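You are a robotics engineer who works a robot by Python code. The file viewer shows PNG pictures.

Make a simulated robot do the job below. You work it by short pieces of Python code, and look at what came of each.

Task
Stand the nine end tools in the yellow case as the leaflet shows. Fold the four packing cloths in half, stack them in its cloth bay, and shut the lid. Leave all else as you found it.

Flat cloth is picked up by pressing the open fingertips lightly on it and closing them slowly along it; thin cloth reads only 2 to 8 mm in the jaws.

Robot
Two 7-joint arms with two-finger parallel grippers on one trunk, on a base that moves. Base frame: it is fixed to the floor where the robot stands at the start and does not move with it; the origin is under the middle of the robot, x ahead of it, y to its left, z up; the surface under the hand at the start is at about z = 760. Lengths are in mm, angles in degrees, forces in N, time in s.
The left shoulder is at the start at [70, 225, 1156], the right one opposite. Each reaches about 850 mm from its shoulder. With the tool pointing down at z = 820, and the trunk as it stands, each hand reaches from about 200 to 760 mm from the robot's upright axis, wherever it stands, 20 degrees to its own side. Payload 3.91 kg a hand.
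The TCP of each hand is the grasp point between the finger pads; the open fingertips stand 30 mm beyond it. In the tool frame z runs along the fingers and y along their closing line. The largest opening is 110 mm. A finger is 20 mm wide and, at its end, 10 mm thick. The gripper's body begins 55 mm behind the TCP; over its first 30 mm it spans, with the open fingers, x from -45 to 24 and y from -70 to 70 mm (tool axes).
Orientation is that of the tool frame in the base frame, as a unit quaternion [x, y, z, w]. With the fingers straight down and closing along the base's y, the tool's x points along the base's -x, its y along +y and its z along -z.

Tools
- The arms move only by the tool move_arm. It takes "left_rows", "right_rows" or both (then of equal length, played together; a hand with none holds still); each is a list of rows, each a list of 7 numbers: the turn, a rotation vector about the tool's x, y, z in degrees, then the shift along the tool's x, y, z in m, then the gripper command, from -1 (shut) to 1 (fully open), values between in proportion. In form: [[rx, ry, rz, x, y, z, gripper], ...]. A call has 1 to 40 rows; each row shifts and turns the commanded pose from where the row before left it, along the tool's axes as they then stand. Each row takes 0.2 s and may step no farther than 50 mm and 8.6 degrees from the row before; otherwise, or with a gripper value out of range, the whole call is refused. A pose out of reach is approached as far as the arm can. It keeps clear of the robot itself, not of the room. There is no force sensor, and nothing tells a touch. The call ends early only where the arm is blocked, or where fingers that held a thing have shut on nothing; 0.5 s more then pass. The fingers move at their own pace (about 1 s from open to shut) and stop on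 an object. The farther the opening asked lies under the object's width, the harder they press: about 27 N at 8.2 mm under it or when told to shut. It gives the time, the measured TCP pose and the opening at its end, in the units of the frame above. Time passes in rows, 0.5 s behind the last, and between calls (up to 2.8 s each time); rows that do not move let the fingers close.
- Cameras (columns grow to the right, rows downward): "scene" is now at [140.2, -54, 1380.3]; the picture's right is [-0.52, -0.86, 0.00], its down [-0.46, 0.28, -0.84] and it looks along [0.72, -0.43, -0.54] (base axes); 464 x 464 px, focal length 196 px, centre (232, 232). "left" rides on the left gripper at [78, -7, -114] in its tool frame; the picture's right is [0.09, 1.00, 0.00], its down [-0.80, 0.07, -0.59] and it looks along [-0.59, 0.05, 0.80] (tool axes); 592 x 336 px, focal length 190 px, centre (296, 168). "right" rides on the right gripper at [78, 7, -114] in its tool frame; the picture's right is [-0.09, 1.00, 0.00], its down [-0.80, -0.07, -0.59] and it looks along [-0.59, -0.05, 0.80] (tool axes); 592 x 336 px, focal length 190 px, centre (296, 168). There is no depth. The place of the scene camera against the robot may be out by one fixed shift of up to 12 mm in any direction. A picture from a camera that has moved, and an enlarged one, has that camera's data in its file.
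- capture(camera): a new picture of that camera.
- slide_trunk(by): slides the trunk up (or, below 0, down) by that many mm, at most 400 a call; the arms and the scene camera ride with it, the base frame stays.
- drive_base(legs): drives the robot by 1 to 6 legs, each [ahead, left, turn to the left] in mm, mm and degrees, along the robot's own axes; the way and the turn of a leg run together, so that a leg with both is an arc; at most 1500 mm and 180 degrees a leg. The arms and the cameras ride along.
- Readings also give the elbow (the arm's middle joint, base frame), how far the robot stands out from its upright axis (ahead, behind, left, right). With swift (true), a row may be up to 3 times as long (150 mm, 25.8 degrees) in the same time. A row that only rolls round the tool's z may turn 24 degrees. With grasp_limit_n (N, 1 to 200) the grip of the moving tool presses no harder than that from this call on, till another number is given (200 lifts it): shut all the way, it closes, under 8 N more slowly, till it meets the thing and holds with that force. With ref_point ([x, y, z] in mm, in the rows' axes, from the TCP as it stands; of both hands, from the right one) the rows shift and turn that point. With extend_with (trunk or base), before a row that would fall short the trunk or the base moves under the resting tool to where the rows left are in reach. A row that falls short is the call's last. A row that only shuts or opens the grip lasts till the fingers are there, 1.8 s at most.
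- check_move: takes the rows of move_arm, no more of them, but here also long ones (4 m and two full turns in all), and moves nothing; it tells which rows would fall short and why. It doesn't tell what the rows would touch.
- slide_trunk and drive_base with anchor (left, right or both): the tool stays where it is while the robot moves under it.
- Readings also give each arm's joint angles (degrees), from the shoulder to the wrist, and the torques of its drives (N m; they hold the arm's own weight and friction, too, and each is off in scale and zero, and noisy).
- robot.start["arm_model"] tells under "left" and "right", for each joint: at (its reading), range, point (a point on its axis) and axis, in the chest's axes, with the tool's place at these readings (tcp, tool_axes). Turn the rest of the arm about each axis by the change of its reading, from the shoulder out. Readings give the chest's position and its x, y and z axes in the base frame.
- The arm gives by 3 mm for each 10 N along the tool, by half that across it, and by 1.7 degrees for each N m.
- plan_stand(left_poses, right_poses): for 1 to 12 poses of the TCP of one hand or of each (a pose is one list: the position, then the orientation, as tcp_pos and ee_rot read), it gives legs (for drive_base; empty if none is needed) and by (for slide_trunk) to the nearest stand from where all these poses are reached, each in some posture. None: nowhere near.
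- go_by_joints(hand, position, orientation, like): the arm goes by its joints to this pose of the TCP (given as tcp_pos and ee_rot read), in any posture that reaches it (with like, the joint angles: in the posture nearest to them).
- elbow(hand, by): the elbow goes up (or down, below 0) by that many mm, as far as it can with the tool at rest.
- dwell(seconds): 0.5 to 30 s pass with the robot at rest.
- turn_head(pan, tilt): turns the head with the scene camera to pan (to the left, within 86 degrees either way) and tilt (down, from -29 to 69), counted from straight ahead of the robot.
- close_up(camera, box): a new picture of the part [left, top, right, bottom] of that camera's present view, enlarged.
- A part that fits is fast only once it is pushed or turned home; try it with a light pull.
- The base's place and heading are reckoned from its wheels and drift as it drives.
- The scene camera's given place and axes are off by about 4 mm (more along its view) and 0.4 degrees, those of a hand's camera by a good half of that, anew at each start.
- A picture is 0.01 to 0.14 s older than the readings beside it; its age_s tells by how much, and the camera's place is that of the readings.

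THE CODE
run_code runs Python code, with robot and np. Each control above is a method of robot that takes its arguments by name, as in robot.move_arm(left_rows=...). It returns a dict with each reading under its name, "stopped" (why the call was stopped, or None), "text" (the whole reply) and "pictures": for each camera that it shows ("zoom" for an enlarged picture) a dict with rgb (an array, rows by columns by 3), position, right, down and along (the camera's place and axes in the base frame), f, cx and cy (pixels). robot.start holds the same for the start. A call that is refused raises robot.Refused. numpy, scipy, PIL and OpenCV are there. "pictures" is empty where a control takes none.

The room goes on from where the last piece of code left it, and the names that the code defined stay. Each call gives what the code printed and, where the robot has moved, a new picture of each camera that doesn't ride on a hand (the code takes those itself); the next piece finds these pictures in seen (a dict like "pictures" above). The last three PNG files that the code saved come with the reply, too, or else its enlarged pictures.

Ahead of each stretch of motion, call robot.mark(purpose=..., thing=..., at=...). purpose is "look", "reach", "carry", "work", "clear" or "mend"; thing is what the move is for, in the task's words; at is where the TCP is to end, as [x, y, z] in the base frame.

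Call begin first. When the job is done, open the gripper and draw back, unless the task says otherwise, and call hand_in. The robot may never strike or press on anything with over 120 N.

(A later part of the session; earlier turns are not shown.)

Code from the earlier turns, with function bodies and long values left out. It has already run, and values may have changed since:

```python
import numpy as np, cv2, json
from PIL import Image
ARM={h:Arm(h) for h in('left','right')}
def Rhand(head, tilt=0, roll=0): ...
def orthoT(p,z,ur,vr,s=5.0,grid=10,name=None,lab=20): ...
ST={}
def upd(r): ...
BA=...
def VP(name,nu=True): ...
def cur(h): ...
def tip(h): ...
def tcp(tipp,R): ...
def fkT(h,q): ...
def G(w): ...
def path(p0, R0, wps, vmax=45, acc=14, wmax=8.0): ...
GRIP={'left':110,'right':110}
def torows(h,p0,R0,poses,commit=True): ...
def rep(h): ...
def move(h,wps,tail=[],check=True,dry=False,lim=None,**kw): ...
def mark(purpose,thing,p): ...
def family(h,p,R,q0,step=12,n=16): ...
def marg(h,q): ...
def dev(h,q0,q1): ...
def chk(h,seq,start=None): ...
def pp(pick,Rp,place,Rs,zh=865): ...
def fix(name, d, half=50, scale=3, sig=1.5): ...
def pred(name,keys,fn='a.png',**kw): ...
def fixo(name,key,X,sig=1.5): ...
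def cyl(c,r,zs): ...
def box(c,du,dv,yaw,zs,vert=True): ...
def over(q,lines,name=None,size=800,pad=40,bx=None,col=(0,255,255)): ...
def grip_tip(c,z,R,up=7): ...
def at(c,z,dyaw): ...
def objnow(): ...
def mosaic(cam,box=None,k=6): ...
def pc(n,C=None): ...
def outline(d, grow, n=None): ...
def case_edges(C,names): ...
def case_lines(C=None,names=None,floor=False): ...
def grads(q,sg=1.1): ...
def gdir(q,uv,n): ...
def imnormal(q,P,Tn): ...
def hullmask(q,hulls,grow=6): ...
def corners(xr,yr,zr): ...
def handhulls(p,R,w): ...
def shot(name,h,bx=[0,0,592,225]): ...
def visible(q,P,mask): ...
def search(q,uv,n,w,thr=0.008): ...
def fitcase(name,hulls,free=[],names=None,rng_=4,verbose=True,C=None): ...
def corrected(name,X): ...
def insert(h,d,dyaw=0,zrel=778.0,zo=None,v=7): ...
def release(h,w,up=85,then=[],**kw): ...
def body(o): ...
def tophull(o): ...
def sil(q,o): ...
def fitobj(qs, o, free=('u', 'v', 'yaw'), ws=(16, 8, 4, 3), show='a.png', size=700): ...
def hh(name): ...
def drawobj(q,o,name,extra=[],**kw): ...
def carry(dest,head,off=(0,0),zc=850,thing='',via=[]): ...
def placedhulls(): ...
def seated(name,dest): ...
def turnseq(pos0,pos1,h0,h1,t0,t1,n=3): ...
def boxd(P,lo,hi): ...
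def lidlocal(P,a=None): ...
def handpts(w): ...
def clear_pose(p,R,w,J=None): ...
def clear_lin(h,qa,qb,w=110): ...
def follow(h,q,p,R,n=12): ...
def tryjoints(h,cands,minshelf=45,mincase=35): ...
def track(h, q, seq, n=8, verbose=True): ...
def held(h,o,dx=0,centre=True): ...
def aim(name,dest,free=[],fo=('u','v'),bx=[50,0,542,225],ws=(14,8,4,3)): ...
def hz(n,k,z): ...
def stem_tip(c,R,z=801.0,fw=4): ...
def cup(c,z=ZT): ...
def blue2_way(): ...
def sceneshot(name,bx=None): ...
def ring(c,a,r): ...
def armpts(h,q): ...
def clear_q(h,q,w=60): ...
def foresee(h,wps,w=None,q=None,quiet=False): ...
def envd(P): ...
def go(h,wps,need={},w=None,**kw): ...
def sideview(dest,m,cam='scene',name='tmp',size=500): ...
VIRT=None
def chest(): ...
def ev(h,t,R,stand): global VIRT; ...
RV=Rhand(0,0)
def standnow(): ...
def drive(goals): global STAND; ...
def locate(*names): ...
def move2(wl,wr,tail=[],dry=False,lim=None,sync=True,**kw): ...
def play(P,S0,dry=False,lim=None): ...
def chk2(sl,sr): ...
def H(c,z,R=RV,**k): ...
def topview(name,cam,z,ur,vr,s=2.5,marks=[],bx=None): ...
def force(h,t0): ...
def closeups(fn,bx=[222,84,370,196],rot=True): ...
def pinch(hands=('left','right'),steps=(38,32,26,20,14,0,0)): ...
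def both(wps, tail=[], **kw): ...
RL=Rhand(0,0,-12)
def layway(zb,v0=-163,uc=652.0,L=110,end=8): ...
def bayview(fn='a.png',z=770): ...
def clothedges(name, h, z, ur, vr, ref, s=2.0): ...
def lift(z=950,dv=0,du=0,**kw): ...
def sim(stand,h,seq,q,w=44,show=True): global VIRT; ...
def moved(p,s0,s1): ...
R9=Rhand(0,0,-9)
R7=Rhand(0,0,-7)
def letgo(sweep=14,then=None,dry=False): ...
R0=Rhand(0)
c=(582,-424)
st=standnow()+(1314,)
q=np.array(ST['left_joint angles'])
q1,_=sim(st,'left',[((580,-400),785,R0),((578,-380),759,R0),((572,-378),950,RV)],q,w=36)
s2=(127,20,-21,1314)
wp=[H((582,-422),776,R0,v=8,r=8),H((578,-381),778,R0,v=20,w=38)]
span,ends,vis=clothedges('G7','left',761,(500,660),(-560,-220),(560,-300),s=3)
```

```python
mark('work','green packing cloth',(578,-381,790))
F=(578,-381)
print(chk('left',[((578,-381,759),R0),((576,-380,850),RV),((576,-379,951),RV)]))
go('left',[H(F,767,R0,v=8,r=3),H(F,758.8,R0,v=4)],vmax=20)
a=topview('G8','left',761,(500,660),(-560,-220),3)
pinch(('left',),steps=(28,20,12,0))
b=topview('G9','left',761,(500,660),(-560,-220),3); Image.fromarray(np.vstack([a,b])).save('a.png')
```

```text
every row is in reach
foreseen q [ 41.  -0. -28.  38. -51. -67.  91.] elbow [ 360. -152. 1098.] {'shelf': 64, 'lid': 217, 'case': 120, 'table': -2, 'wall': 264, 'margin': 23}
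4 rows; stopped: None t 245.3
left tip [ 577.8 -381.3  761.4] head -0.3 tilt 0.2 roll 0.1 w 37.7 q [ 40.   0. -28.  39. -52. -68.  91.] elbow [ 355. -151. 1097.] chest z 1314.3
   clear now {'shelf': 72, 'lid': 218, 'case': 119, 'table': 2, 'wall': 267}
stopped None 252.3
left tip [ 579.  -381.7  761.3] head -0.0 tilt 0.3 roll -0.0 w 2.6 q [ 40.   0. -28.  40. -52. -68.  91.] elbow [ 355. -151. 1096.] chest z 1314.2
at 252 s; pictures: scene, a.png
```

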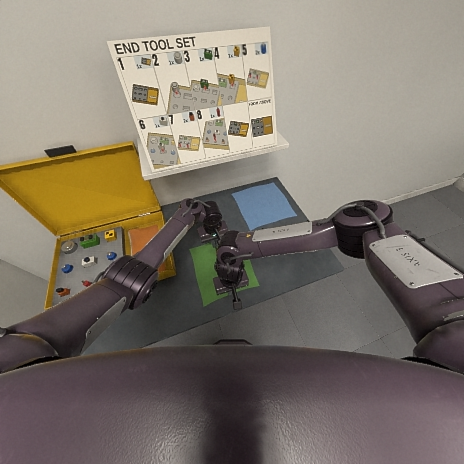

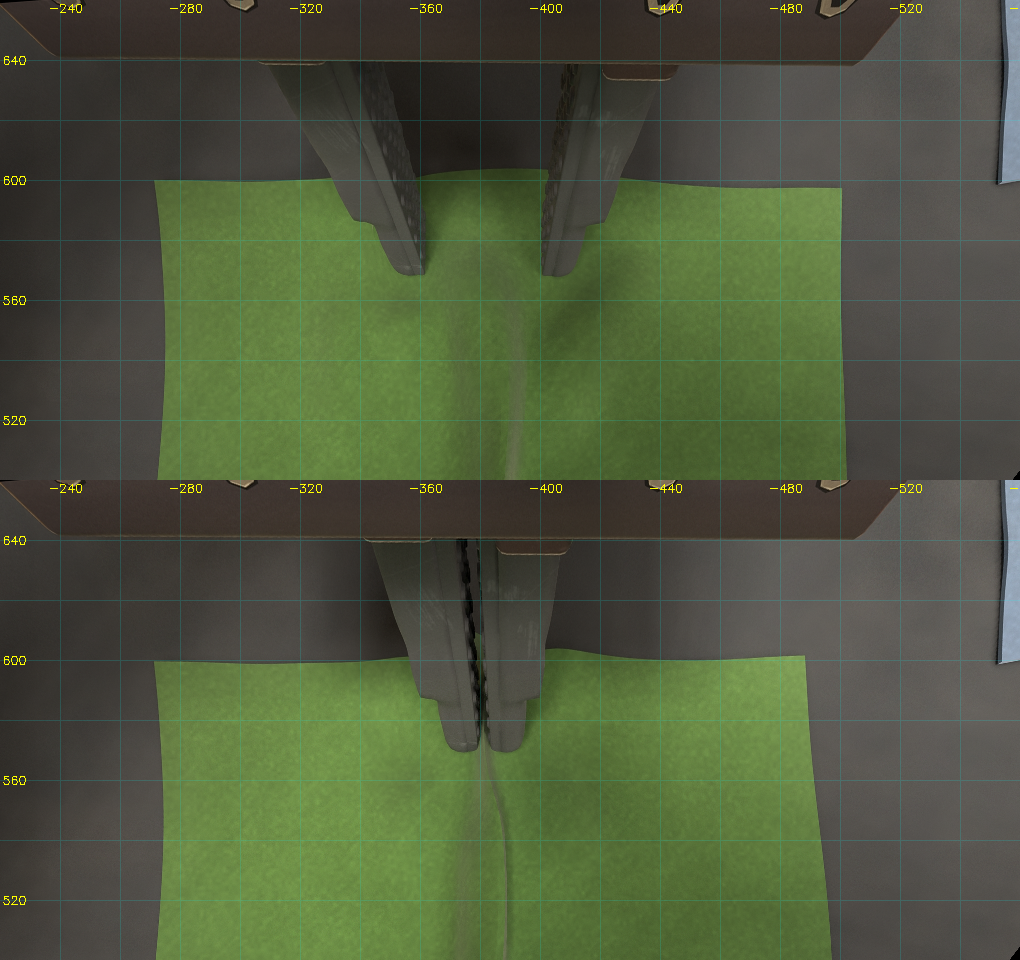

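```python
a=topview('G10','right',761,(320,440),(-540,-220),3)
z=robot.close_up(camera='right',box=[236,70,356,170])['pictures']['zoom']['rgb']
print(z.shape); Image.fromarray(a).save('a.png'); Image.fromarray(z).save('b.png'); rep('right')
```

```text
(336, 592, 3)
right tip [ 362.5 -377.6  764.9] head -2.2 tilt -0.1 roll -0.1 w 2.2 q [  68.    8. -114.   84.  -61.  -19.  148.] elbow [ 260. -611. 1194.] chest z 1314.2
at 252 s; pictures: a.png, b.png
```

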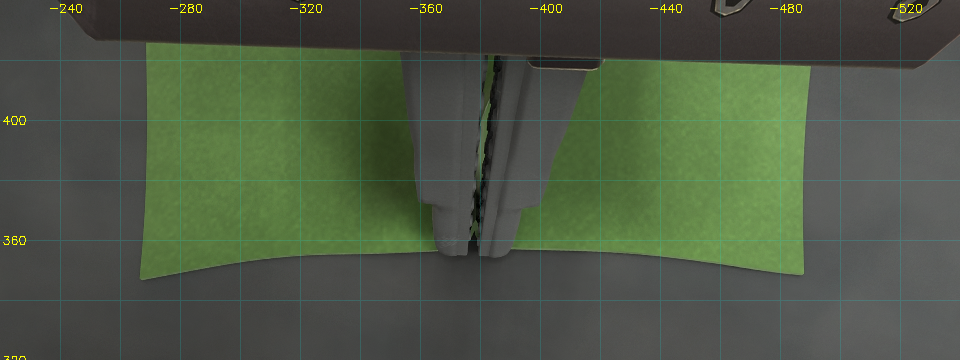

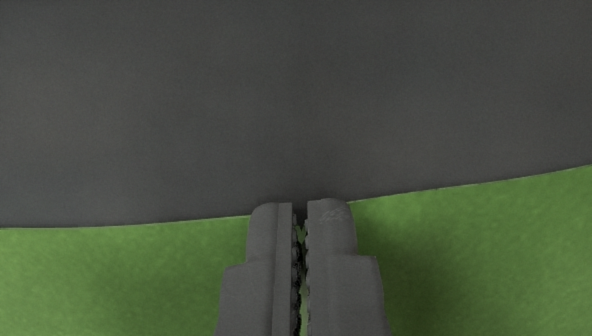

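```python
mark('carry','green packing cloth',(364,-379,981))
r=move2([H((577.5,-380),800,RV,r=20,v=12),H((576.5,-379),951)],[H((363,-378),800,RV,r=20,v=12),H((363.5,-379),951)],vmax=22,acc=6)
mosaic() if False else None
L=robot.capture(camera='left')['pictures']['left']['rgb']; Rr=robot.capture(camera='right')['pictures']['right']['rgb']
Image.fromarray(np.vstack([L,Rr])).save('a.png')
```

```text
13 rows; stopped: None t 257.2
left tip [ 576.6 -379.7  949.2] head -0.1 tilt -0.3 roll 0.2 w 2.6 q [  29.   -9.  -14.   80.   -2. -111.   38.] elbow [ 297. -174. 1065.] chest z 1314.4
right tip [ 364.2 -378.   950.2] head 0.2 tilt -0.2 roll 0.1 w 2.2 q [  94.   12. -108.  108.  -73.   -1.  165.] elbow [ 275. -636. 1332.] chest z 1314.4
at 257 s; pictures: scene, a.png
```

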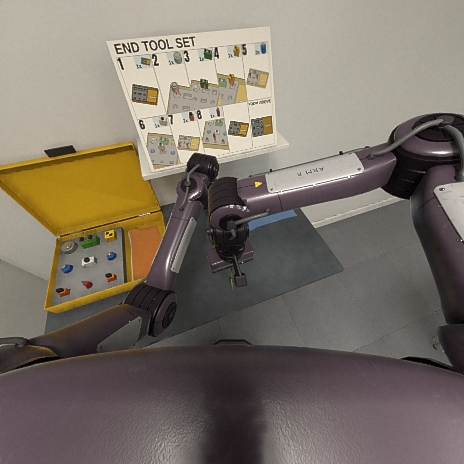

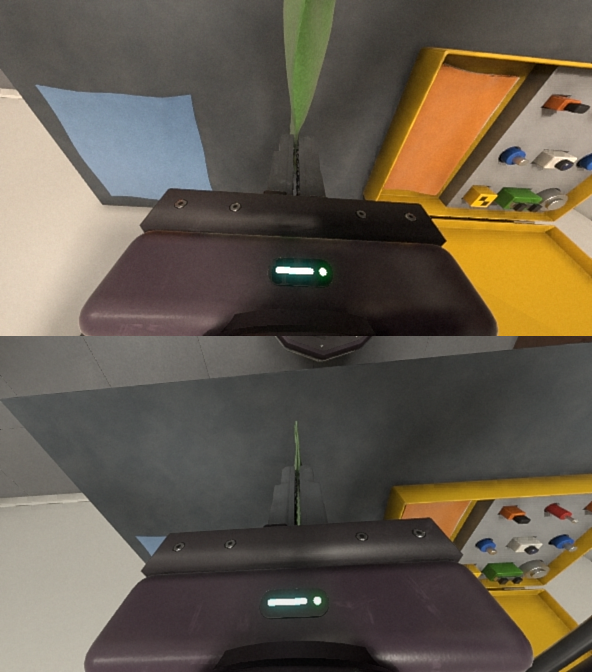

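```python
def rideclear(goals,n=8):
    global VIRT
    s=np.array(standnow()); cz=chest()[1][2]; out={}
    try:
        for g in goals:
            g=np.array(g,float)
            for t in np.linspace(0,1,n+1)[1:]:
                VIRT=tuple(s+t*(g-s))+(cz,)
                for h in ARM:
                    for k,v in clear_q(h,np.array(ST[h+'_joint angles']),ST[h+'_width']).items(): out[h,k]=min(out.get((h,k),999),v)
            s=g
    finally: VIRT=None
    print(out); return min(out.values())
gl=[(45,8,-21),(128,24,-21)]
if rideclear(gl)>12:
    mark('carry','green packing cloth',(468,-106,981))
    drive(gl)
    q=sceneshot('S56',[60,90,400,330])
    pred('S56',['foamBR','yBR','p6BL','shelfFL','cFR','cBR','h1','h2','bNL','bNR','tabTL','tabTR'],half=40,scale=3,cols=6)
```

```text
{('left', 'shelf'): 22, ('left', 'lid'): 121, ('left', 'case'): 130, ('left', 'table'): 192, ('left', 'wall'): 167, ('right', 'shelf'): 172, ('right', 'lid'): 330, ('right', 'case'): 133, ('right', 'table'): 192, ('right', 'wall'): 378}
drove [[-71. 255.  -1.]
 [ 72.  45.   0.]] None t 260.6 stand [129.4  31.2 -20.9]
['foamBR', 'yBR', 'p6BL', 'shelfFL', 'cFR', 'cBR', 'h1', 'h2', 'bNL', 'bNR', 'tabTL', 'tabTR']
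at 262 s; pictures: scene, a.png
```

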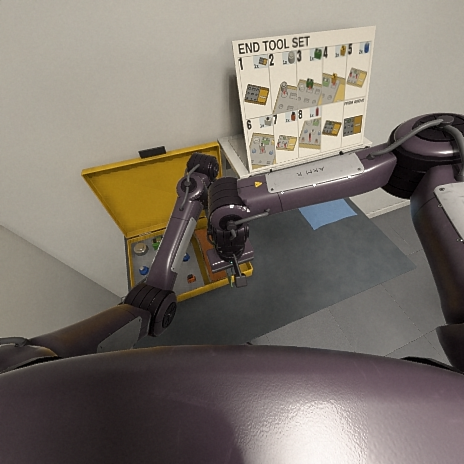

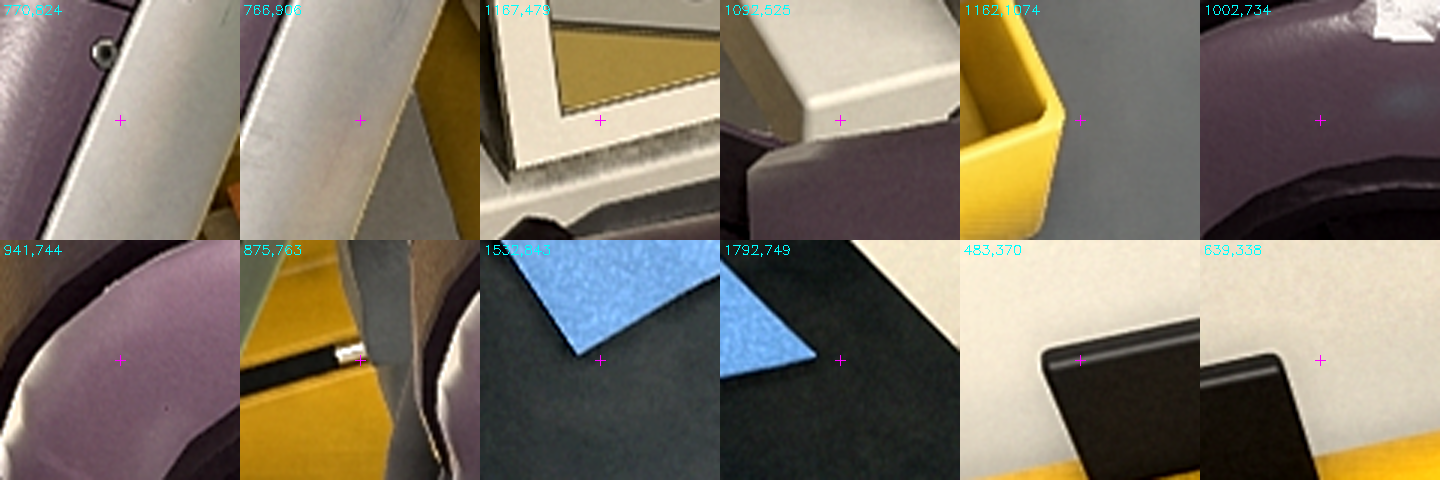

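```python
fix('S56',{'p6BL':(562,115),'bNL':(579,356),'bNR':(817,356),'tabTL':(1042,354),'tabTR':(1281,354),'h2':(335,356)},half=40); locate('S56')
print(tip('left'),tip('right'))
W=layway(773,uc=645.0)
for h in W:
    q,c=foresee(h,W[h]); print([ (w['p'].round()) for w in W[h]])
move2(W['left'],W['right'],vmax=24,acc=5,dry=True)
L=robot.capture(camera='left')['pictures']['left']['rgb']; Rr=robot.capture(camera='right')['pictures']['right']['rgb']
Image.fromarray(np.vstack([L,Rr])).save('a.png')
```

```text
stand offset [-1.33 -1.77  0.17] rms 0.52 stand [125.5  25.3 -20.9]
[ 679.8 -103.9  949.1] [467.  -99.  950.2]
foreseen q [ 31.  -7.   8.  51.  -7. -78.  24.] elbow [ 422.  119. 1068.] {'shelf': 25, 'lid': 20, 'case': 20, 'table': 18, 'wall': 94, 'margin': 6}
[array([ 751., -106.,  979.]), array([ 751., -166.,  921.]), array([751., -46., 810.])]
foreseen q [  74.  -21. -126.   55.  -67.   -2.  151.] elbow [ 401. -187. 1225.] {'shelf': 99, 'lid': 222, 'case': 20, 'table': 18, 'wall': 304, 'margin': 2}
[array([ 539., -106.,  979.]), array([ 539., -166.,  921.]), array([539., -46., 810.])]
27 rows: right hand would fall short: row 25 (row 25: the arm would meet the other arm; short by 5.0 mm and 0.0 degrees; another posture of the arm reaches the last pose; with extend_with the robot looks for a place from which the rows are in reach)
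at 262 s; pictures: scene, a.png
```

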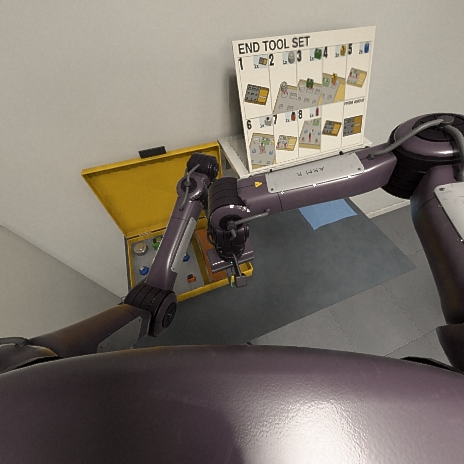

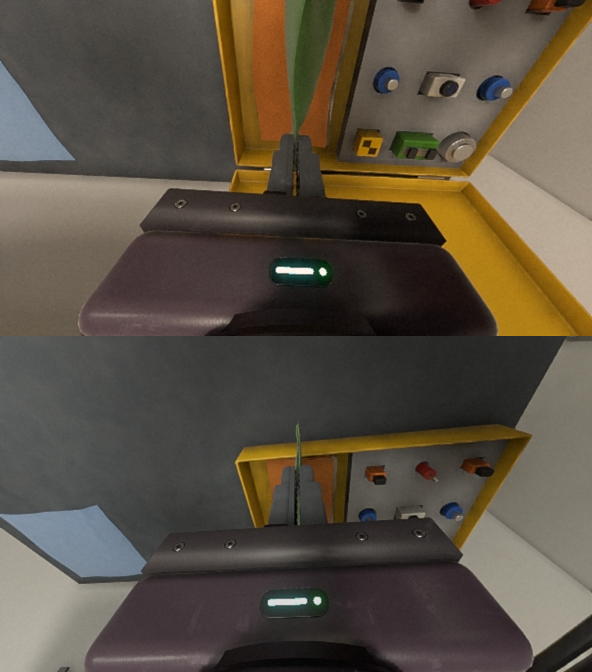

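```python
def layway(zb,v0=-163,uc=652.0,L=110,end=8,rr=-7):
    TL,TR=tip('left'),tip('right'); half=np.linalg.norm((TL-TR)[:2])/2; z0=(TL[2]+TR[2])/2; W={}
    for h,s in(('left',1),('right',-1)):
        u=uc+s*half; Rh=RL if h=='left' else Rhand(0,0,rr)
        W[h]=[H((u,-112),max(z0,zb+L+20),Rh,r=22,v=24),H((u,v0-9),zb+L+9,Rh,r=5,v=16),H((u,v0+L+1),zb+end,Rh,v=11)]
    return W
for rr in (-8,-5):
    W=layway(773,uc=645.0,rr=rr)
    q,c=foresee('right',W['right'])
    move2(W['left'],W['right'],vmax=24,acc=5,dry=True)
    # with the sweep of letting go appended
    W2={h:W[h]+[dict(p=W[h][-1]['p']+[0,14,7],R=(R9 if h=='left' else Rhand(0,0,rr+2)),v=6),dict(p=W[h][-1]['p']+[0,15,30],R=(R7 if h=='left' else Rhand(0,0,rr+3)),v=12)] for h in W}
    move2(W2['left'],W2['right'],vmax=24,acc=5,dry=True)
```

```text
foreseen q [  74.  -17. -124.   59.  -64.   -3.  150.] elbow [ 403. -210. 1227.] {'shelf': 98, 'lid': 223, 'case': 20, 'table': 19, 'wall': 304, 'margin': 6}
27 rows: every row is in reach
32 rows: every row is in reach
foreseen q [  74.  -14. -122.   62.  -62.   -3.  149.] elbow [ 402. -226. 1227.] {'shelf': 96, 'lid': 224, 'case': 20, 'table': 19, 'wall': 303, 'margin': 8}
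27 rows: every row is in reach
31 rows: every row is in reach
at 262 s; pictures: scene
```

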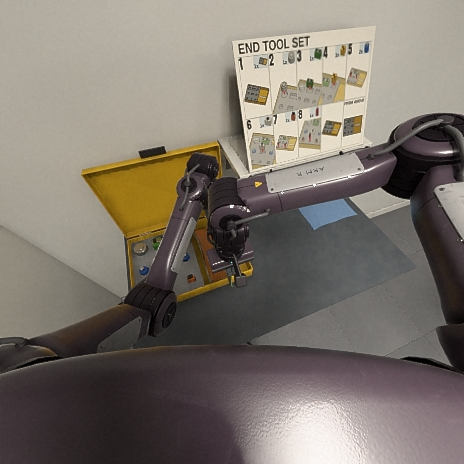

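```python
W=layway(773,uc=646.0,rr=-6)
mark('carry','green packing cloth',(540,-48,810))
r=move2(W['left'],W['right'],vmax=24,acc=5)
bayview('a.png',776)
```

```text
27 rows; stopped: None t 268.0
left tip [752.6 -51.8 781. ] head -0.1 tilt 0.1 roll -12.2 w 2.6 q [ 30.  -7.   8.  52.  -6. -78.  23.] elbow [ 417.  118. 1068.] chest z 1315.0
right tip [539.4 -53.2 781.4] head -0.3 tilt -0.2 roll -6.1 w 2.2 q [  70.  -13. -115.   59.  -68.  -10.  144.] elbow [ 392. -229. 1209.] chest z 1315.0
at 268 s; pictures: scene, a.png
```

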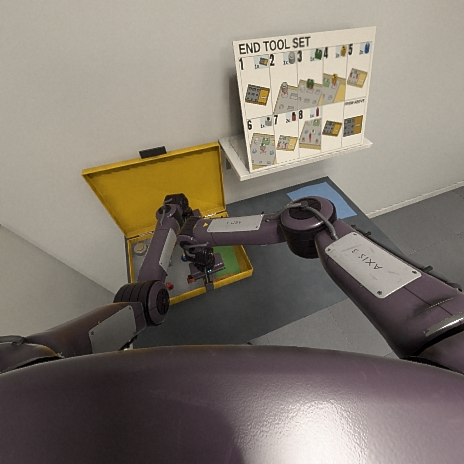

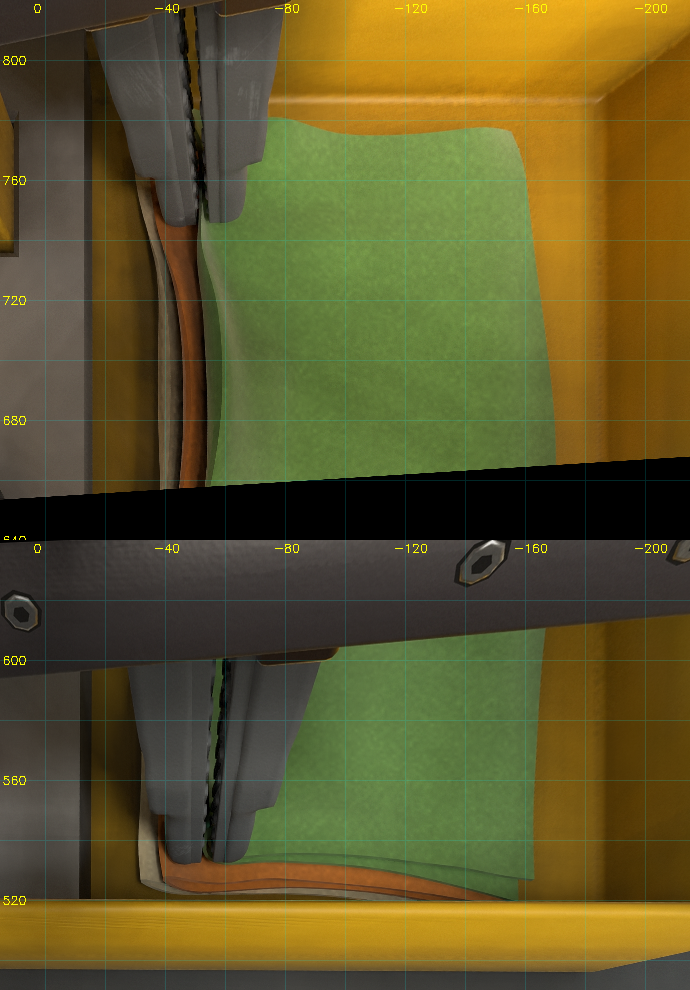

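```python
print({k:v for k,v in ST.items() if not k.startswith(('left','right','text','pict'))})
R4=Rhand(0,0,-4); R3=Rhand(0,0,-3)
def letgo(sweep=14,then=None,dry=False):
    P={};S0={}
    for h in ARM:
        S0[h]=cur(h); p,R=S0[h]; Ra,Rb=(R9,R7) if h=='left' else (R4,R3)
        wp=[dict(p=p+[0,sweep,7],R=Ra,v=6,r=4,w=16),dict(p=p+[0,sweep+1,30],R=Rb,v=12,r=10)]+then[h]
        P[h]=[(p,R,16)]+path(p,R,wp,vmax=35,acc=10)
    n=max(len(x) for x in P.values())
    for h in P: P[h]+=[P[h][-1]]*(n-len(P[h]))
    return play(P,S0,dry)
wl=[H((742,-45),868,R7,r=30,w=38),H((615,65),880,Rhand(-8,12))]
wr=[H((535,-60),868,R3,r=30,w=40),H((505,-125),875,Rhand(0,5))]
qL,c=foresee('left',[H((752,-36),788,R9),H((752,-35),811,R7)]+wl,w=16)
qR,c=foresee('right',[H((540,-38),788,R4),H((540,-37),811,R3)]+wr,w=16)
letgo(then={'left':wl,'right':wr},dry=True)
```

```text
{'stopped': None, 'time': 268.0, 'trunk travel left (down, up)': [-810.0, 130.0], 'robot x, y, heading': [127.2, -26.2, -45.3], 'stands out': [650.0, 260.0, 290.0, 290.0], 'chest position': [131.8, -31.1, 1315.0], 'chest axes': [[0.7053, -0.7089, -0.0045], [0.7089, 0.7053, -0.001], [0.0038, -0.0025, 1.0]], 'head pan, tilt': [0.1, 55.1], 'taken': ''}
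foreseen q [ -8.   4.  -4. 114.  -8. -95.  26.] elbow [ 259.  235. 1015.] {'shelf': 133, 'lid': 23, 'case': 4, 'table': 19, 'wall': 95, 'margin': 16}
foreseen q [  81.   15. -107.   97.  -69.  -16.  150.] elbow [ 363. -370. 1262.] {'shelf': 144, 'lid': 223, 'case': 7, 'table': 20, 'wall': 295, 'margin': 10}
15 rows: every row is in reach
at 268 s; pictures: scene
```

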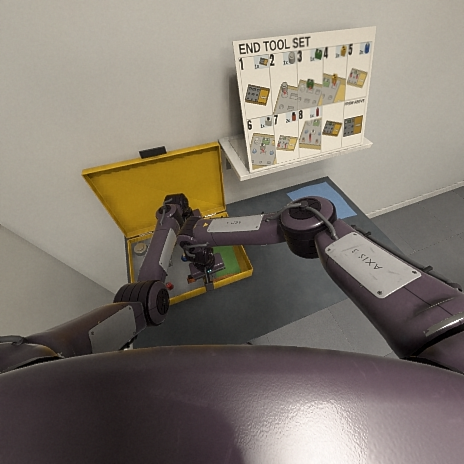

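```python
mark('clear','green packing cloth',(503,-125,905))
r=letgo(then={'left':wl,'right':wr})
a=topview('bayG','right',776,(490,820),(-215,15),2.5)
q=sceneshot('S57',[150,200,270,300]); b=orthoT(q,776,(490,820),(-215,15),2.5,grid=20,lab=40)
Image.fromarray(np.hstack([a,b])).save('a.png')
rideclear([(122,-556,-20)],n=16)
```

```text
15 rows; stopped: None t 271.8
left tip [614.   64.  881.8] head -8.0 tilt 11.7 roll 0.1 w 37.7 q [ -8.   4.  -4. 115.  -8. -96.  25.] elbow [ 257.  233. 1014.] chest z 1313.2
right tip [ 504.2 -125.8  874.7] head 0.1 tilt 5.2 roll 0.2 w 40.3 q [  81.   16. -107.   98.  -69.  -16.  150.] elbow [ 360. -372. 1260.] chest z 1313.2
{('left', 'shelf'): 61, ('left', 'lid'): 184, ('left', 'case'): 60, ('left', 'table'): 122, ('left', 'wall'): 249, ('right', 'shelf'): 138, ('right', 'lid'): 288, ('right', 'case'): 54, ('right', 'table'): 115, ('right', 'wall'): 355}
at 272 s; pictures: scene, a.png
```

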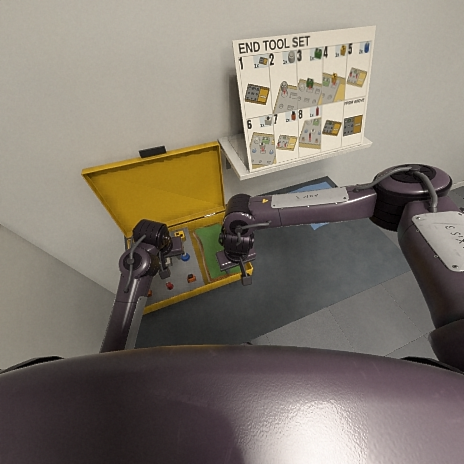

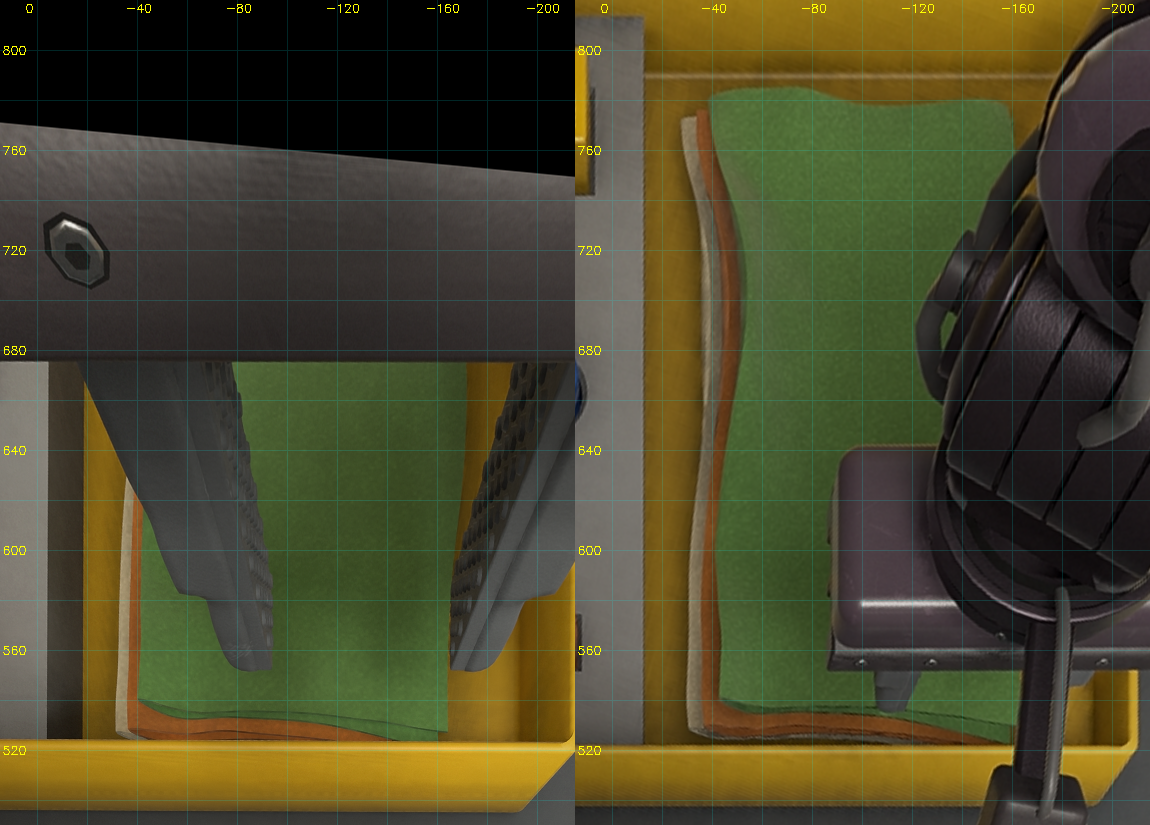

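```python
mark('reach','blue packing cloth',(500,-690,905))
drive([(122,-559,-20)])
q=sceneshot('S58',[20,70,360,330])
print(BA['pts'].keys())
pred('S58',['foamBR','yBR','p6BL','shelfFL','cFR','cBR','h1','h2','bNL','bNR','bFL','bFR'],half=40,scale=3,cols=6)
```

```text
drove [[ 202. -548.    1.]] None t 275.3 stand [ 129.7 -571.1  -19.1]
dict_keys(['labTL', 'labTR', 'labBR', 'labBL', 'oRTL', 'oRTR', 'oRBR', 'oRBL', 'wTL', 'wTR', 'wBR', 'wBL', 'yTL', 'yTR', 'yBR', 'yBL', 'oLTL', 'oLTR', 'oLBR', 'oLBL', 'gcl', 'ychk', 'redtop', 'greytop', 'cFL', 'cFR', 'cBR', 'cBL', 'foamBR', 'blue1', 'blue2', 'or1', 'or2', 'h1', 'h2', 'lidBR', 'lidBL', 'bFL', 'bFR', 'bNR', 'bNL', 'gFR', 'tFR', 'p8BL', 'p8BR', 'arrow', 'tabTR', 'tabTL', 'tabBR', 'tabBL', 'white', 'gTL', 'gTR', 'gBR', 'gBL', 'gFL', 'beNL', 'shelfFL', 'p6BL', 'beFL'])
['foamBR', 'yBR', 'p6BL', 'cFR', 'cBR', 'h1', 'h2', 'bNL', 'bNR', 'bFL', 'bFR']
at 275 s; pictures: scene, a.png
```

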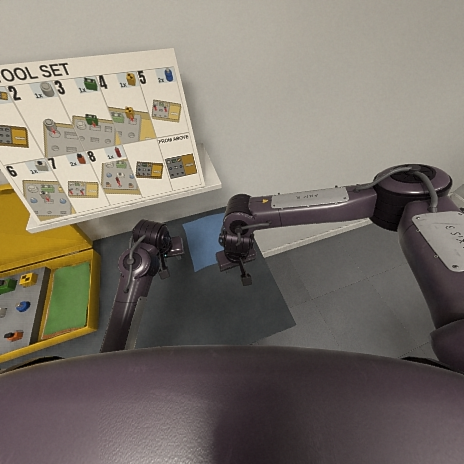

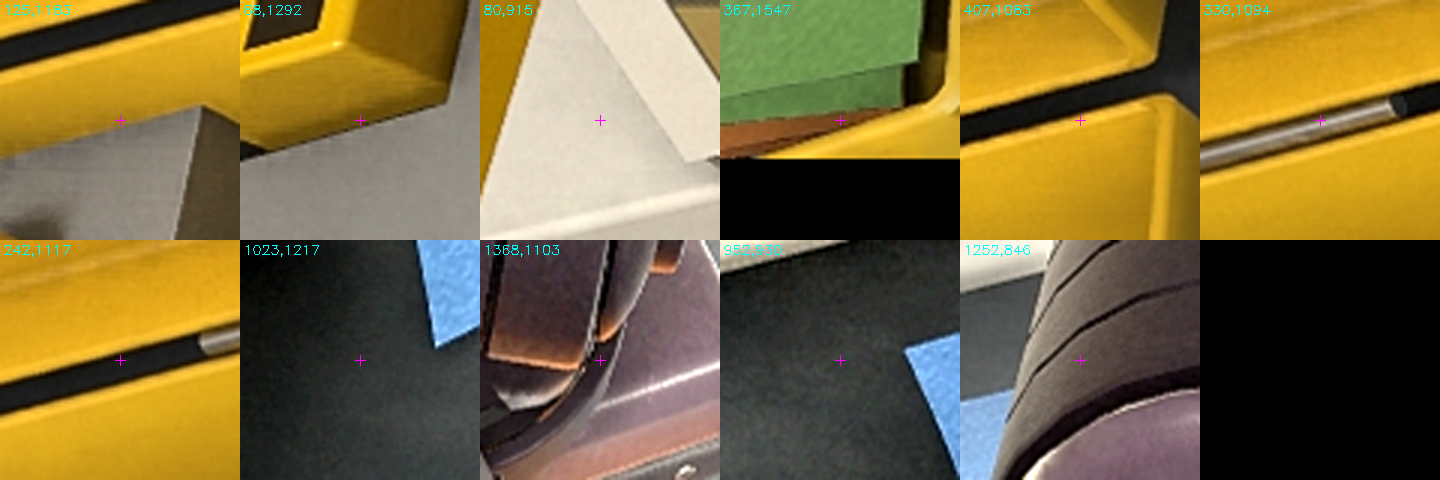

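```python
fix('S58',{'foamBR':(202,105),'yBR':(446,102),'h1':(1400,106),'h2':(202,344),'bNL':(436,348),'bFL':(905,350)},half=40); locate('S58')
pred('S58',['p6BL','p8BL','p8BR','arrow','tFR','cBR'],fn='b.png',half=40,scale=3,cols=6)
print(tip('left'),tip('right'))
span,ends,vis=clothedges('B1','right',761,(560,720),(-850,-510),(640,-700),s=3)
Image.fromarray(vis).save('a.png')
for u in (604,608,612,620,630,640): print(u,np.round(span(u),1),np.mean(span(u)))
```

```text
stand offset [ 0.02 13.85  0.24] rms 0.37 stand [ 131.7 -556.   -19.1]
['p6BL', 'p8BL', 'p8BR', 'arrow', 'tFR', 'cBR']
[ 618.8 -500.1  881.6] [ 513.9 -692.5  874.9]
604 [nan nan] nan
608 [-656.7 -732.3] -694.5
612 [-655.  -733.3] -694.1666666666667
620 [-654.  -735.3] -694.6666666666667
630 [-651.7 -737.3] -694.5
640 [-649.  -740.7] -694.8333333333333
at 275 s; pictures: b.png, a.png
```

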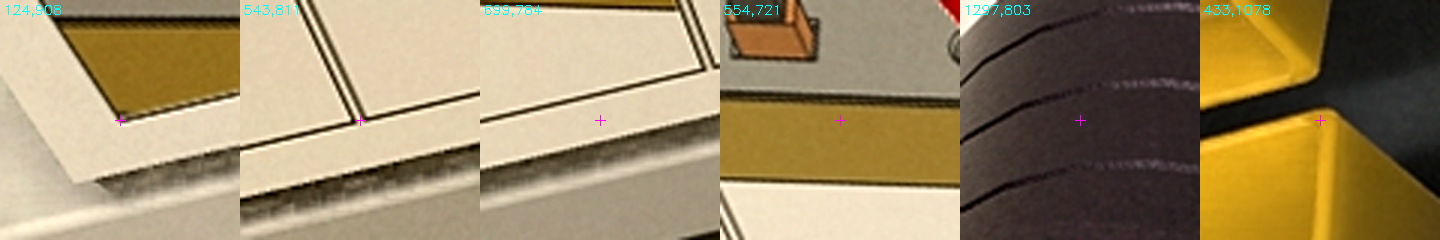

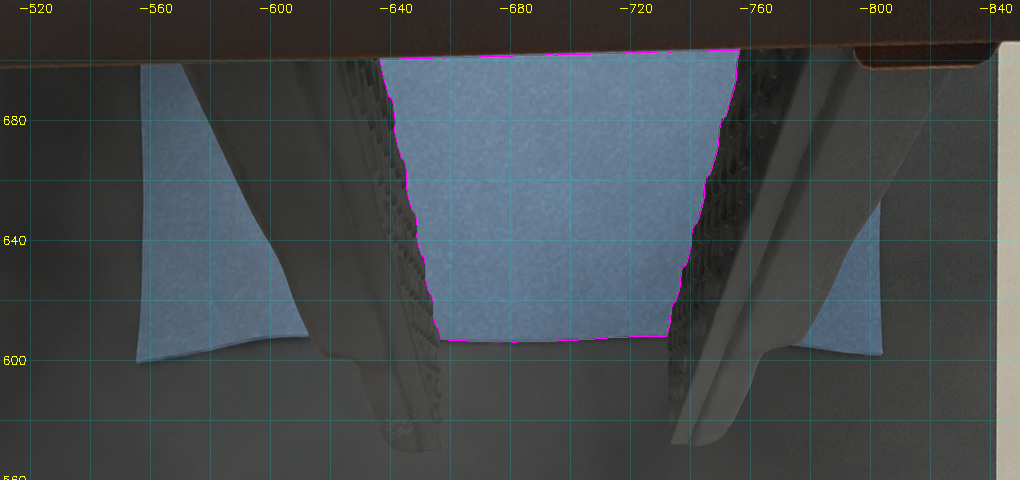

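```python
N=(633,-680); Rg=Rhand(0.3,6.5)
mark('reach','blue packing cloth',(630,-680,790))
r=go('right',[H((624,-681),812,Rg,r=25),H(N,769,Rg,v=14,r=3),H(N,759.8,Rg,v=4)],vmax=30,need={'shelf':15})
span,ends,vis=clothedges('B2','right',761,(560,700),(-850,-510),(650,-770),s=3)
Image.fromarray(vis).save('a.png')
for u in (608,612,620,630,640): print(u,np.round(span(u),1),np.mean(span(u)))
```

```text
foreseen q [  69.   -7. -115.   46.  -54.   -5.  128.] elbow [ 400. -824. 1198.] {'shelf': 22, 'lid': 438, 'case': 418, 'table': -2, 'wall': 229, 'margin': 16}
12 rows; stopped: None t 277.9
right tip [ 633.2 -680.6  762.2] head 0.1 tilt 6.5 roll 0.0 w 40.3 q [  69.   -7. -114.   47.  -55.   -6.  128.] elbow [ 399. -830. 1198.] chest z 1313.0
   clear now {'shelf': 27, 'lid': 438, 'case': 416, 'table': 1, 'wall': 230}
608 [-556.7 -803.7] -680.1666666666667
612 [-557.3 -803.3] -680.3333333333333
620 [-557.7 -803. ] -680.3333333333333
630 [-558.  -802.7] -680.3333333333334
640 [-558.  -802.7] -680.3333333333334
at 278 s; pictures: scene, a.png
```

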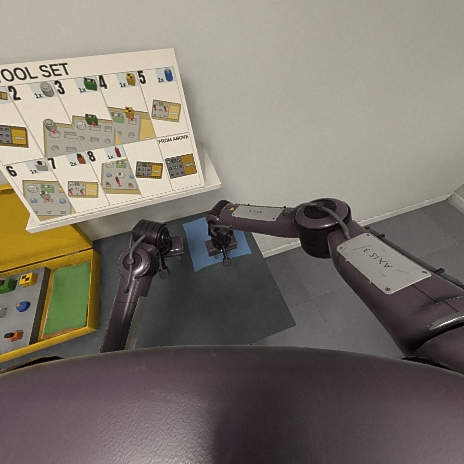

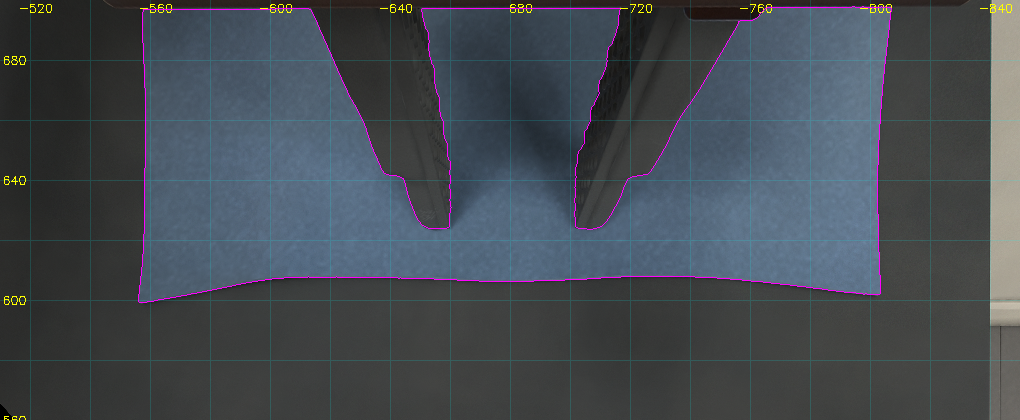

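```python
mark('work','blue packing cloth',(630,-680,790))
pinch(('right',),steps=(31,22,13,0))
a=topview('B3','right',761,(560,700),(-850,-510),3); Image.fromarray(a).save('a.png')
```

```text
stopped None 280.1
right tip [ 634.3 -679.6  762.1] head 0.2 tilt 6.9 roll 0.2 w 2.2 q [  69.   -6. -114.   48.  -55.   -7.  128.] elbow [ 398. -831. 1198.] chest z 1312.8
at 280 s; pictures: scene, a.png
```

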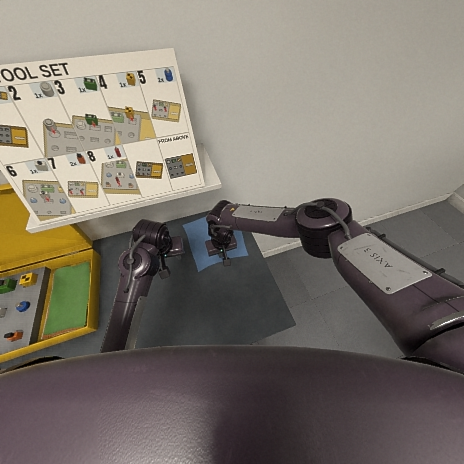

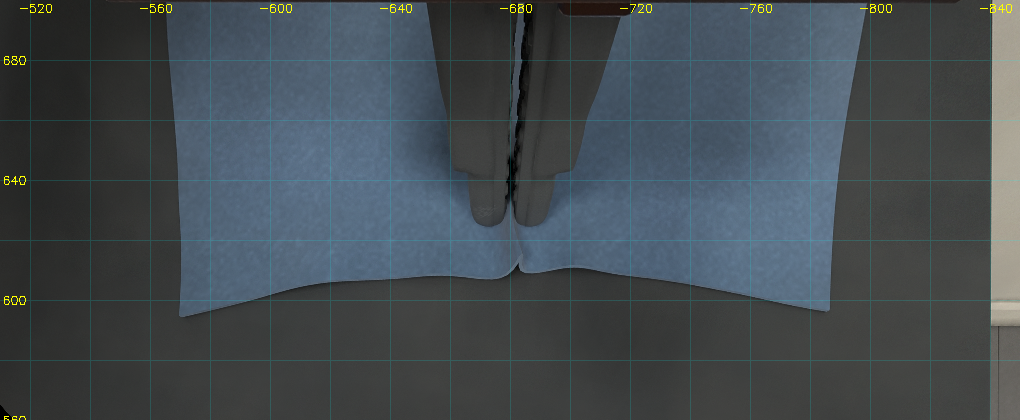

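```python
mark('carry','blue packing cloth',(368,-680,798))
Rv=Rhand(0.3)
r=go('right',[H((633,-680),769,Rg,v=6,r=2),H((474,-680),768,Rv,v=20)],vmax=22,acc=4)
a=topview('B4','right',761,(420,560),(-850,-510),3); Image.fromarray(a).save('b.png')
if r is not None and ST['right_width']>1.2:
    s=standnow()
    drive([(s[0]-102,s[1]-3,s[2])])
    q=sceneshot('S59',[20,70,360,330])
    pred('S59',['foamBR','yBR','p6BL','p8BL','cFR','cBR','h1','h2','tFR','shelfFL'],half=40,scale=3,cols=6)
```

```text
foreseen q [  68.   11. -113.   85.  -61.  -19.  145.] elbow [ 372. -913. 1196.] {'shelf': 23, 'lid': 437, 'case': 416, 'table': 3, 'wall': 229, 'margin': 17}
13 rows; stopped: None t 283.4
right tip [ 472.7 -681.3  766.7] head 0.3 tilt -0.4 roll -0.1 w 2.2 q [  68.   10. -113.   85.  -61.  -19.  145.] elbow [ 371. -914. 1196.] chest z 1313.7
   clear now {'shelf': 133, 'lid': 506, 'case': 416, 'table': 7, 'wall': 351}
drove [[-95. -36.   0.]] None t 285.2 stand [  30.5 -561.6  -19.1]
['foamBR', 'yBR', 'p6BL', 'p8BL', 'cFR', 'cBR', 'h1', 'h2', 'tFR', 'shelfFL']
at 285 s; pictures: scene, b.png, a.png
```

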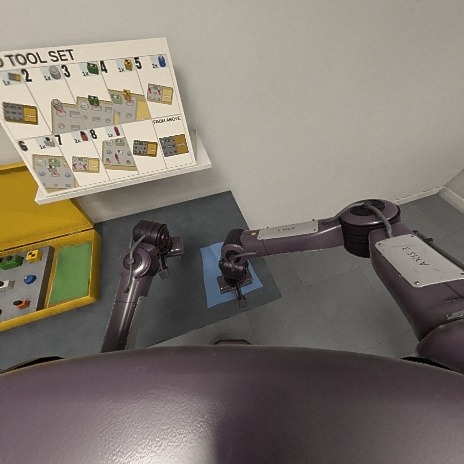

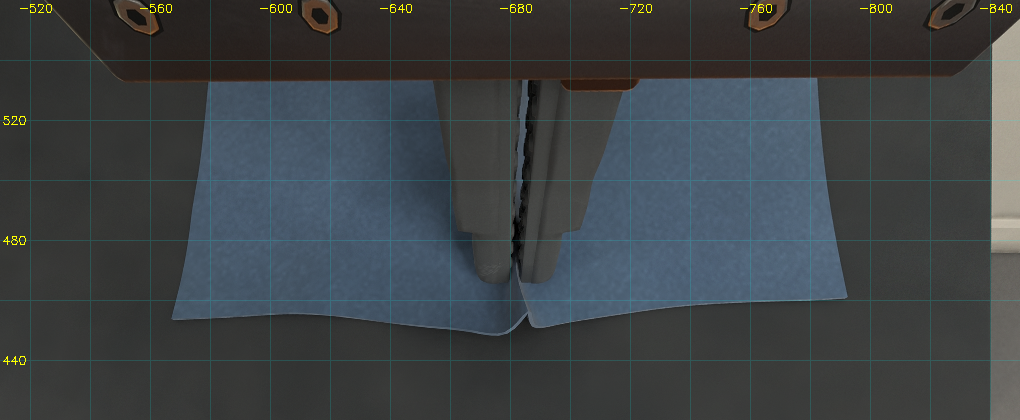

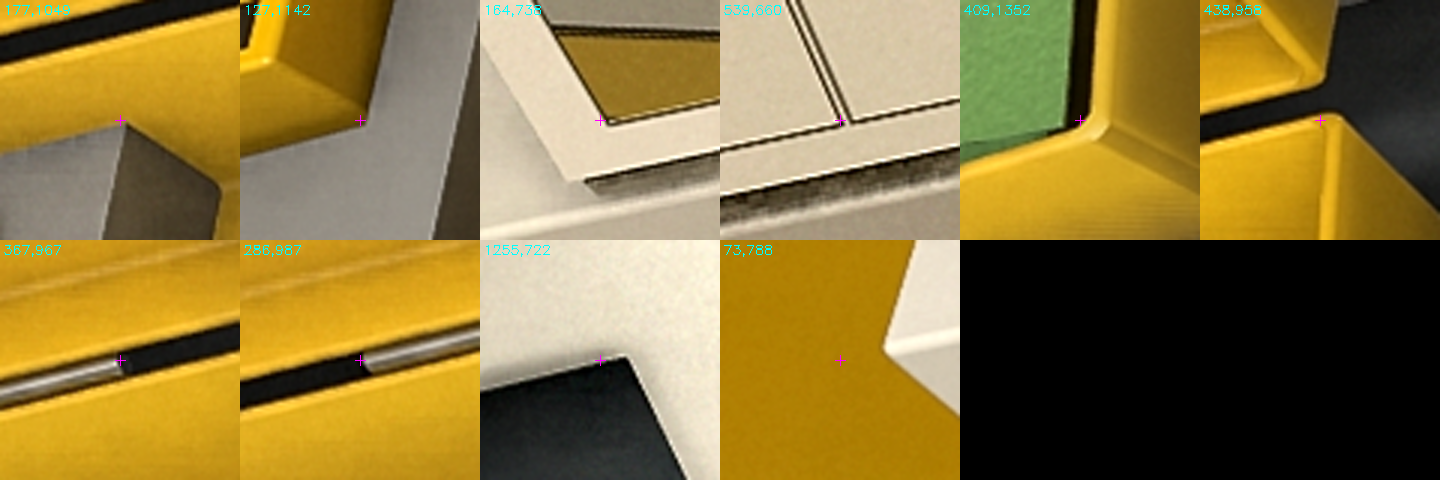

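```python
fix('S59',{'foamBR':(126,123),'yBR':(366,124),'p6BL':(608,126),'p8BL':(844,125),'h1':(126,365),'h2':(366,364)},half=40); locate('S59')
print(tip('left'),tip('right'))
a=orthoT(VP('S59'),761,(320,640),(-850,-510),2,grid=20,lab=40); Image.fromarray(a).save('b.png')
T=tip('right')
mark('reach','blue packing cloth',(575,T[1],790))
r=go('left',[H((T[0]+198,T[1]),835,Rhand(0))],vmax=35,need={'shelf':15})
span,ends,vis=clothedges('B5','left',761,(480,660),(-850,-510),(540,T[1]+60),s=3)
Image.fromarray(vis).save('a.png')
for u in (540,560,575,585,595): print(u,np.round(span(u),1),np.mean(span(u)))
```

```text
stand offset [ 1.17 14.62  0.26] rms 0.17 stand [  31.9 -561.   -19. ]
[ 516.2 -502.2  881.7] [ 370.6 -681.6  766.6]
foreseen q [ 25.  -8. -17.  68.  -1. -94.  39.] elbow [ 287. -457. 1052.] {'shelf': 60, 'lid': 379, 'case': 294, 'table': 74, 'wall': 276, 'margin': 15}
8 rows; stopped: None t 287.8
left tip [ 569.6 -681.1  834.3] head -0.1 tilt 0.3 roll 0.0 w 37.7 q [ 24.  -8. -18.  69.  -0. -94.  38.] elbow [ 283. -455. 1050.] chest z 1313.7
   clear now {'shelf': 61, 'lid': 464, 'case': 338, 'table': 75, 'wall': 278}
540 [-601.  -764.7] -682.8333333333333
560 [-602.7 -758.7] -680.6666666666666
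575 [-603.3 -754.7] -679.0
585 [-603.3 -752.3] -677.8333333333334
595 [-670.  -750.3] -710.1666666666667
at 288 s; pictures: scene, b.png, a.png
```

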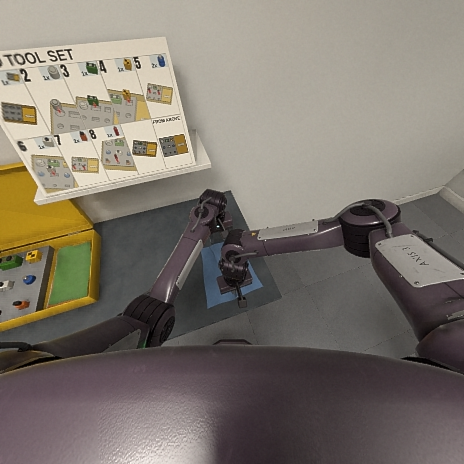

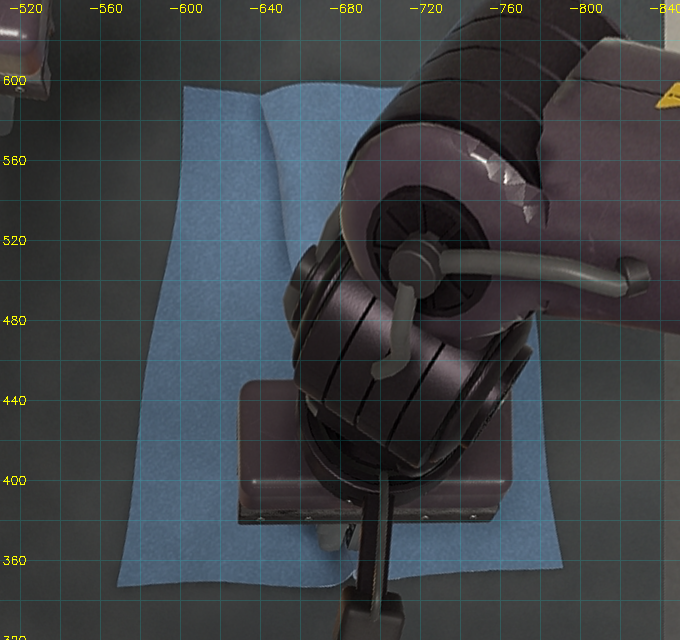

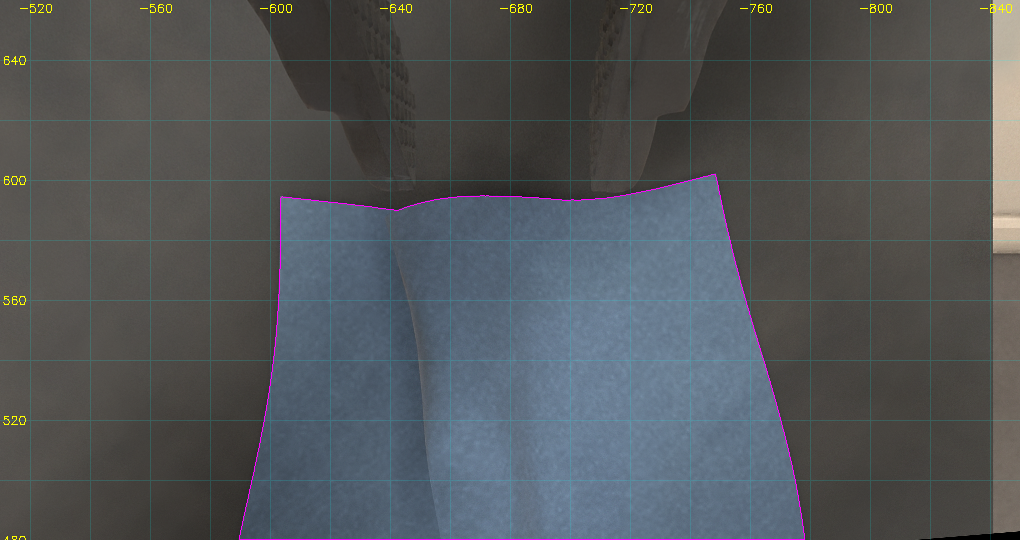

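```python
def twof(pl,pr,z=759.3,roll=0):
    pl,pr=np.array(pl,float),np.array(pr,float); d=pl-pr; c=(pl+pr)/2; hd=np.degrees(np.arctan2(-d[0],d[1])); w=np.linalg.norm(d)-10
    R=Rhand(hd,0,roll); return tcp((c[0],c[1],z+abs(np.sin(np.radians(roll)))*(w/2+5)),R),R,min(w,109.5)
pr=np.array([570,-697.]); p0=np.array([567,-634.]); p1=np.array([552,-579.]); p2=np.array([534,-542.])
pa,Ra,wa=twof(p0,pr); print(pa,wa)
S0={'left':cur('left')}
P=path(*S0['left'],[dict(p=pa+[0,0,30],R=Ra,r=15,w=wa),dict(p=pa+[0,0,9],v=14,r=3),dict(p=pa,v=4)],vmax=30)
P+=[(pa,Ra,wa)]
for s in np.linspace(0,1,7)[1:]: P.append(twof(p0+s*(p1-p0),pr))
P.append(P[-1])
P.append(twof(p1,pr,roll=-4))
for s in np.linspace(0,1,6)[1:]: P.append(twof(p1+s*(p2-p1),pr+s*(p2-p1),roll=-4))
for p,R,w in P: print(np.round(p+30*R[:,2],1),w)
foresee('left',[dict(p=P[i][0],R=P[i][1]) for i in (len(P)-14,len(P)-8,len(P)-1)],w=110)
play({'left':P},S0,dry=True)
```

```text
[ 568.5 -665.5  789.3] 53.071388124885914
[ 569.4 -678.3  826.1] 53.071388124885914
[ 568.9 -671.3  806.2] 53.071388124885914
[ 568.5 -666.2  787.8] None
[ 568.5 -665.5  774.7] None
[ 568.5 -665.5  766.6] None
[ 568.5 -665.5  762.8] None
[ 568.5 -665.5  759.3] None
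[ 568.5 -665.5  759.3] 53.071388124885914
[ 567.2 -660.9  759.3] 62.37594750867011
[ 566.  -656.3  759.3] 71.72582891051714
[ 564.8 -651.8  759.3] 81.10707985661708
[ 563.5 -647.2  759.3] 90.5109170411077
[ 562.2 -642.6  759.3] 99.9315443557692
[ 561.  -638.   759.3] 109.36498649101419
[ 561.  -638.   759.3] 109.36498649101419
[ 561.  -638.   763.5] 109.36498649101419
[ 557.4 -630.6  763.5] 109.36498649101419
[ 553.8 -623.2  763.5] 109.36498649101419
[ 550.2 -615.8  763.5] 109.36498649101419
[ 546.6 -608.4  763.5] 109.36498649101419
[ 543.  -601.   763.5] 109.36498649101419
foreseen q [  9.  -5.  -9.  77.  -0. -85.  37.] elbow [ 226. -413. 1022.] {'shelf': 65, 'lid': 398, 'case': 323, 'table': -2, 'wall': 277, 'margin': 15}
21 rows: every row is in reach
at 288 s; pictures: scene
```

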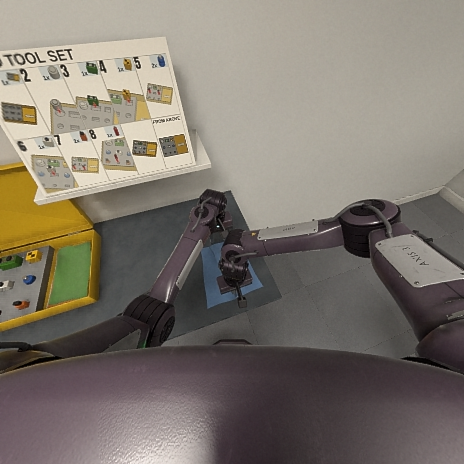

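```python
mark('work','blue packing cloth',(561,-638,790))
r=play({'left':P[:14]},S0)
span,ends,vis=clothedges('B6','left',761,(440,640),(-820,-480),(520,-720),s=3)
Image.fromarray(vis).save('a.png')
```

```text
14 rows; stopped: None t 291.0
left tip [ 561.1 -639.4  761.3] head 8.8 tilt -0.0 roll -0.1 w 109.2 q [ 18.  -6. -15.  66.   3. -84.  41.] elbow [ 264. -435. 1037.] chest z 1313.7
at 291 s; pictures: scene, a.png
```

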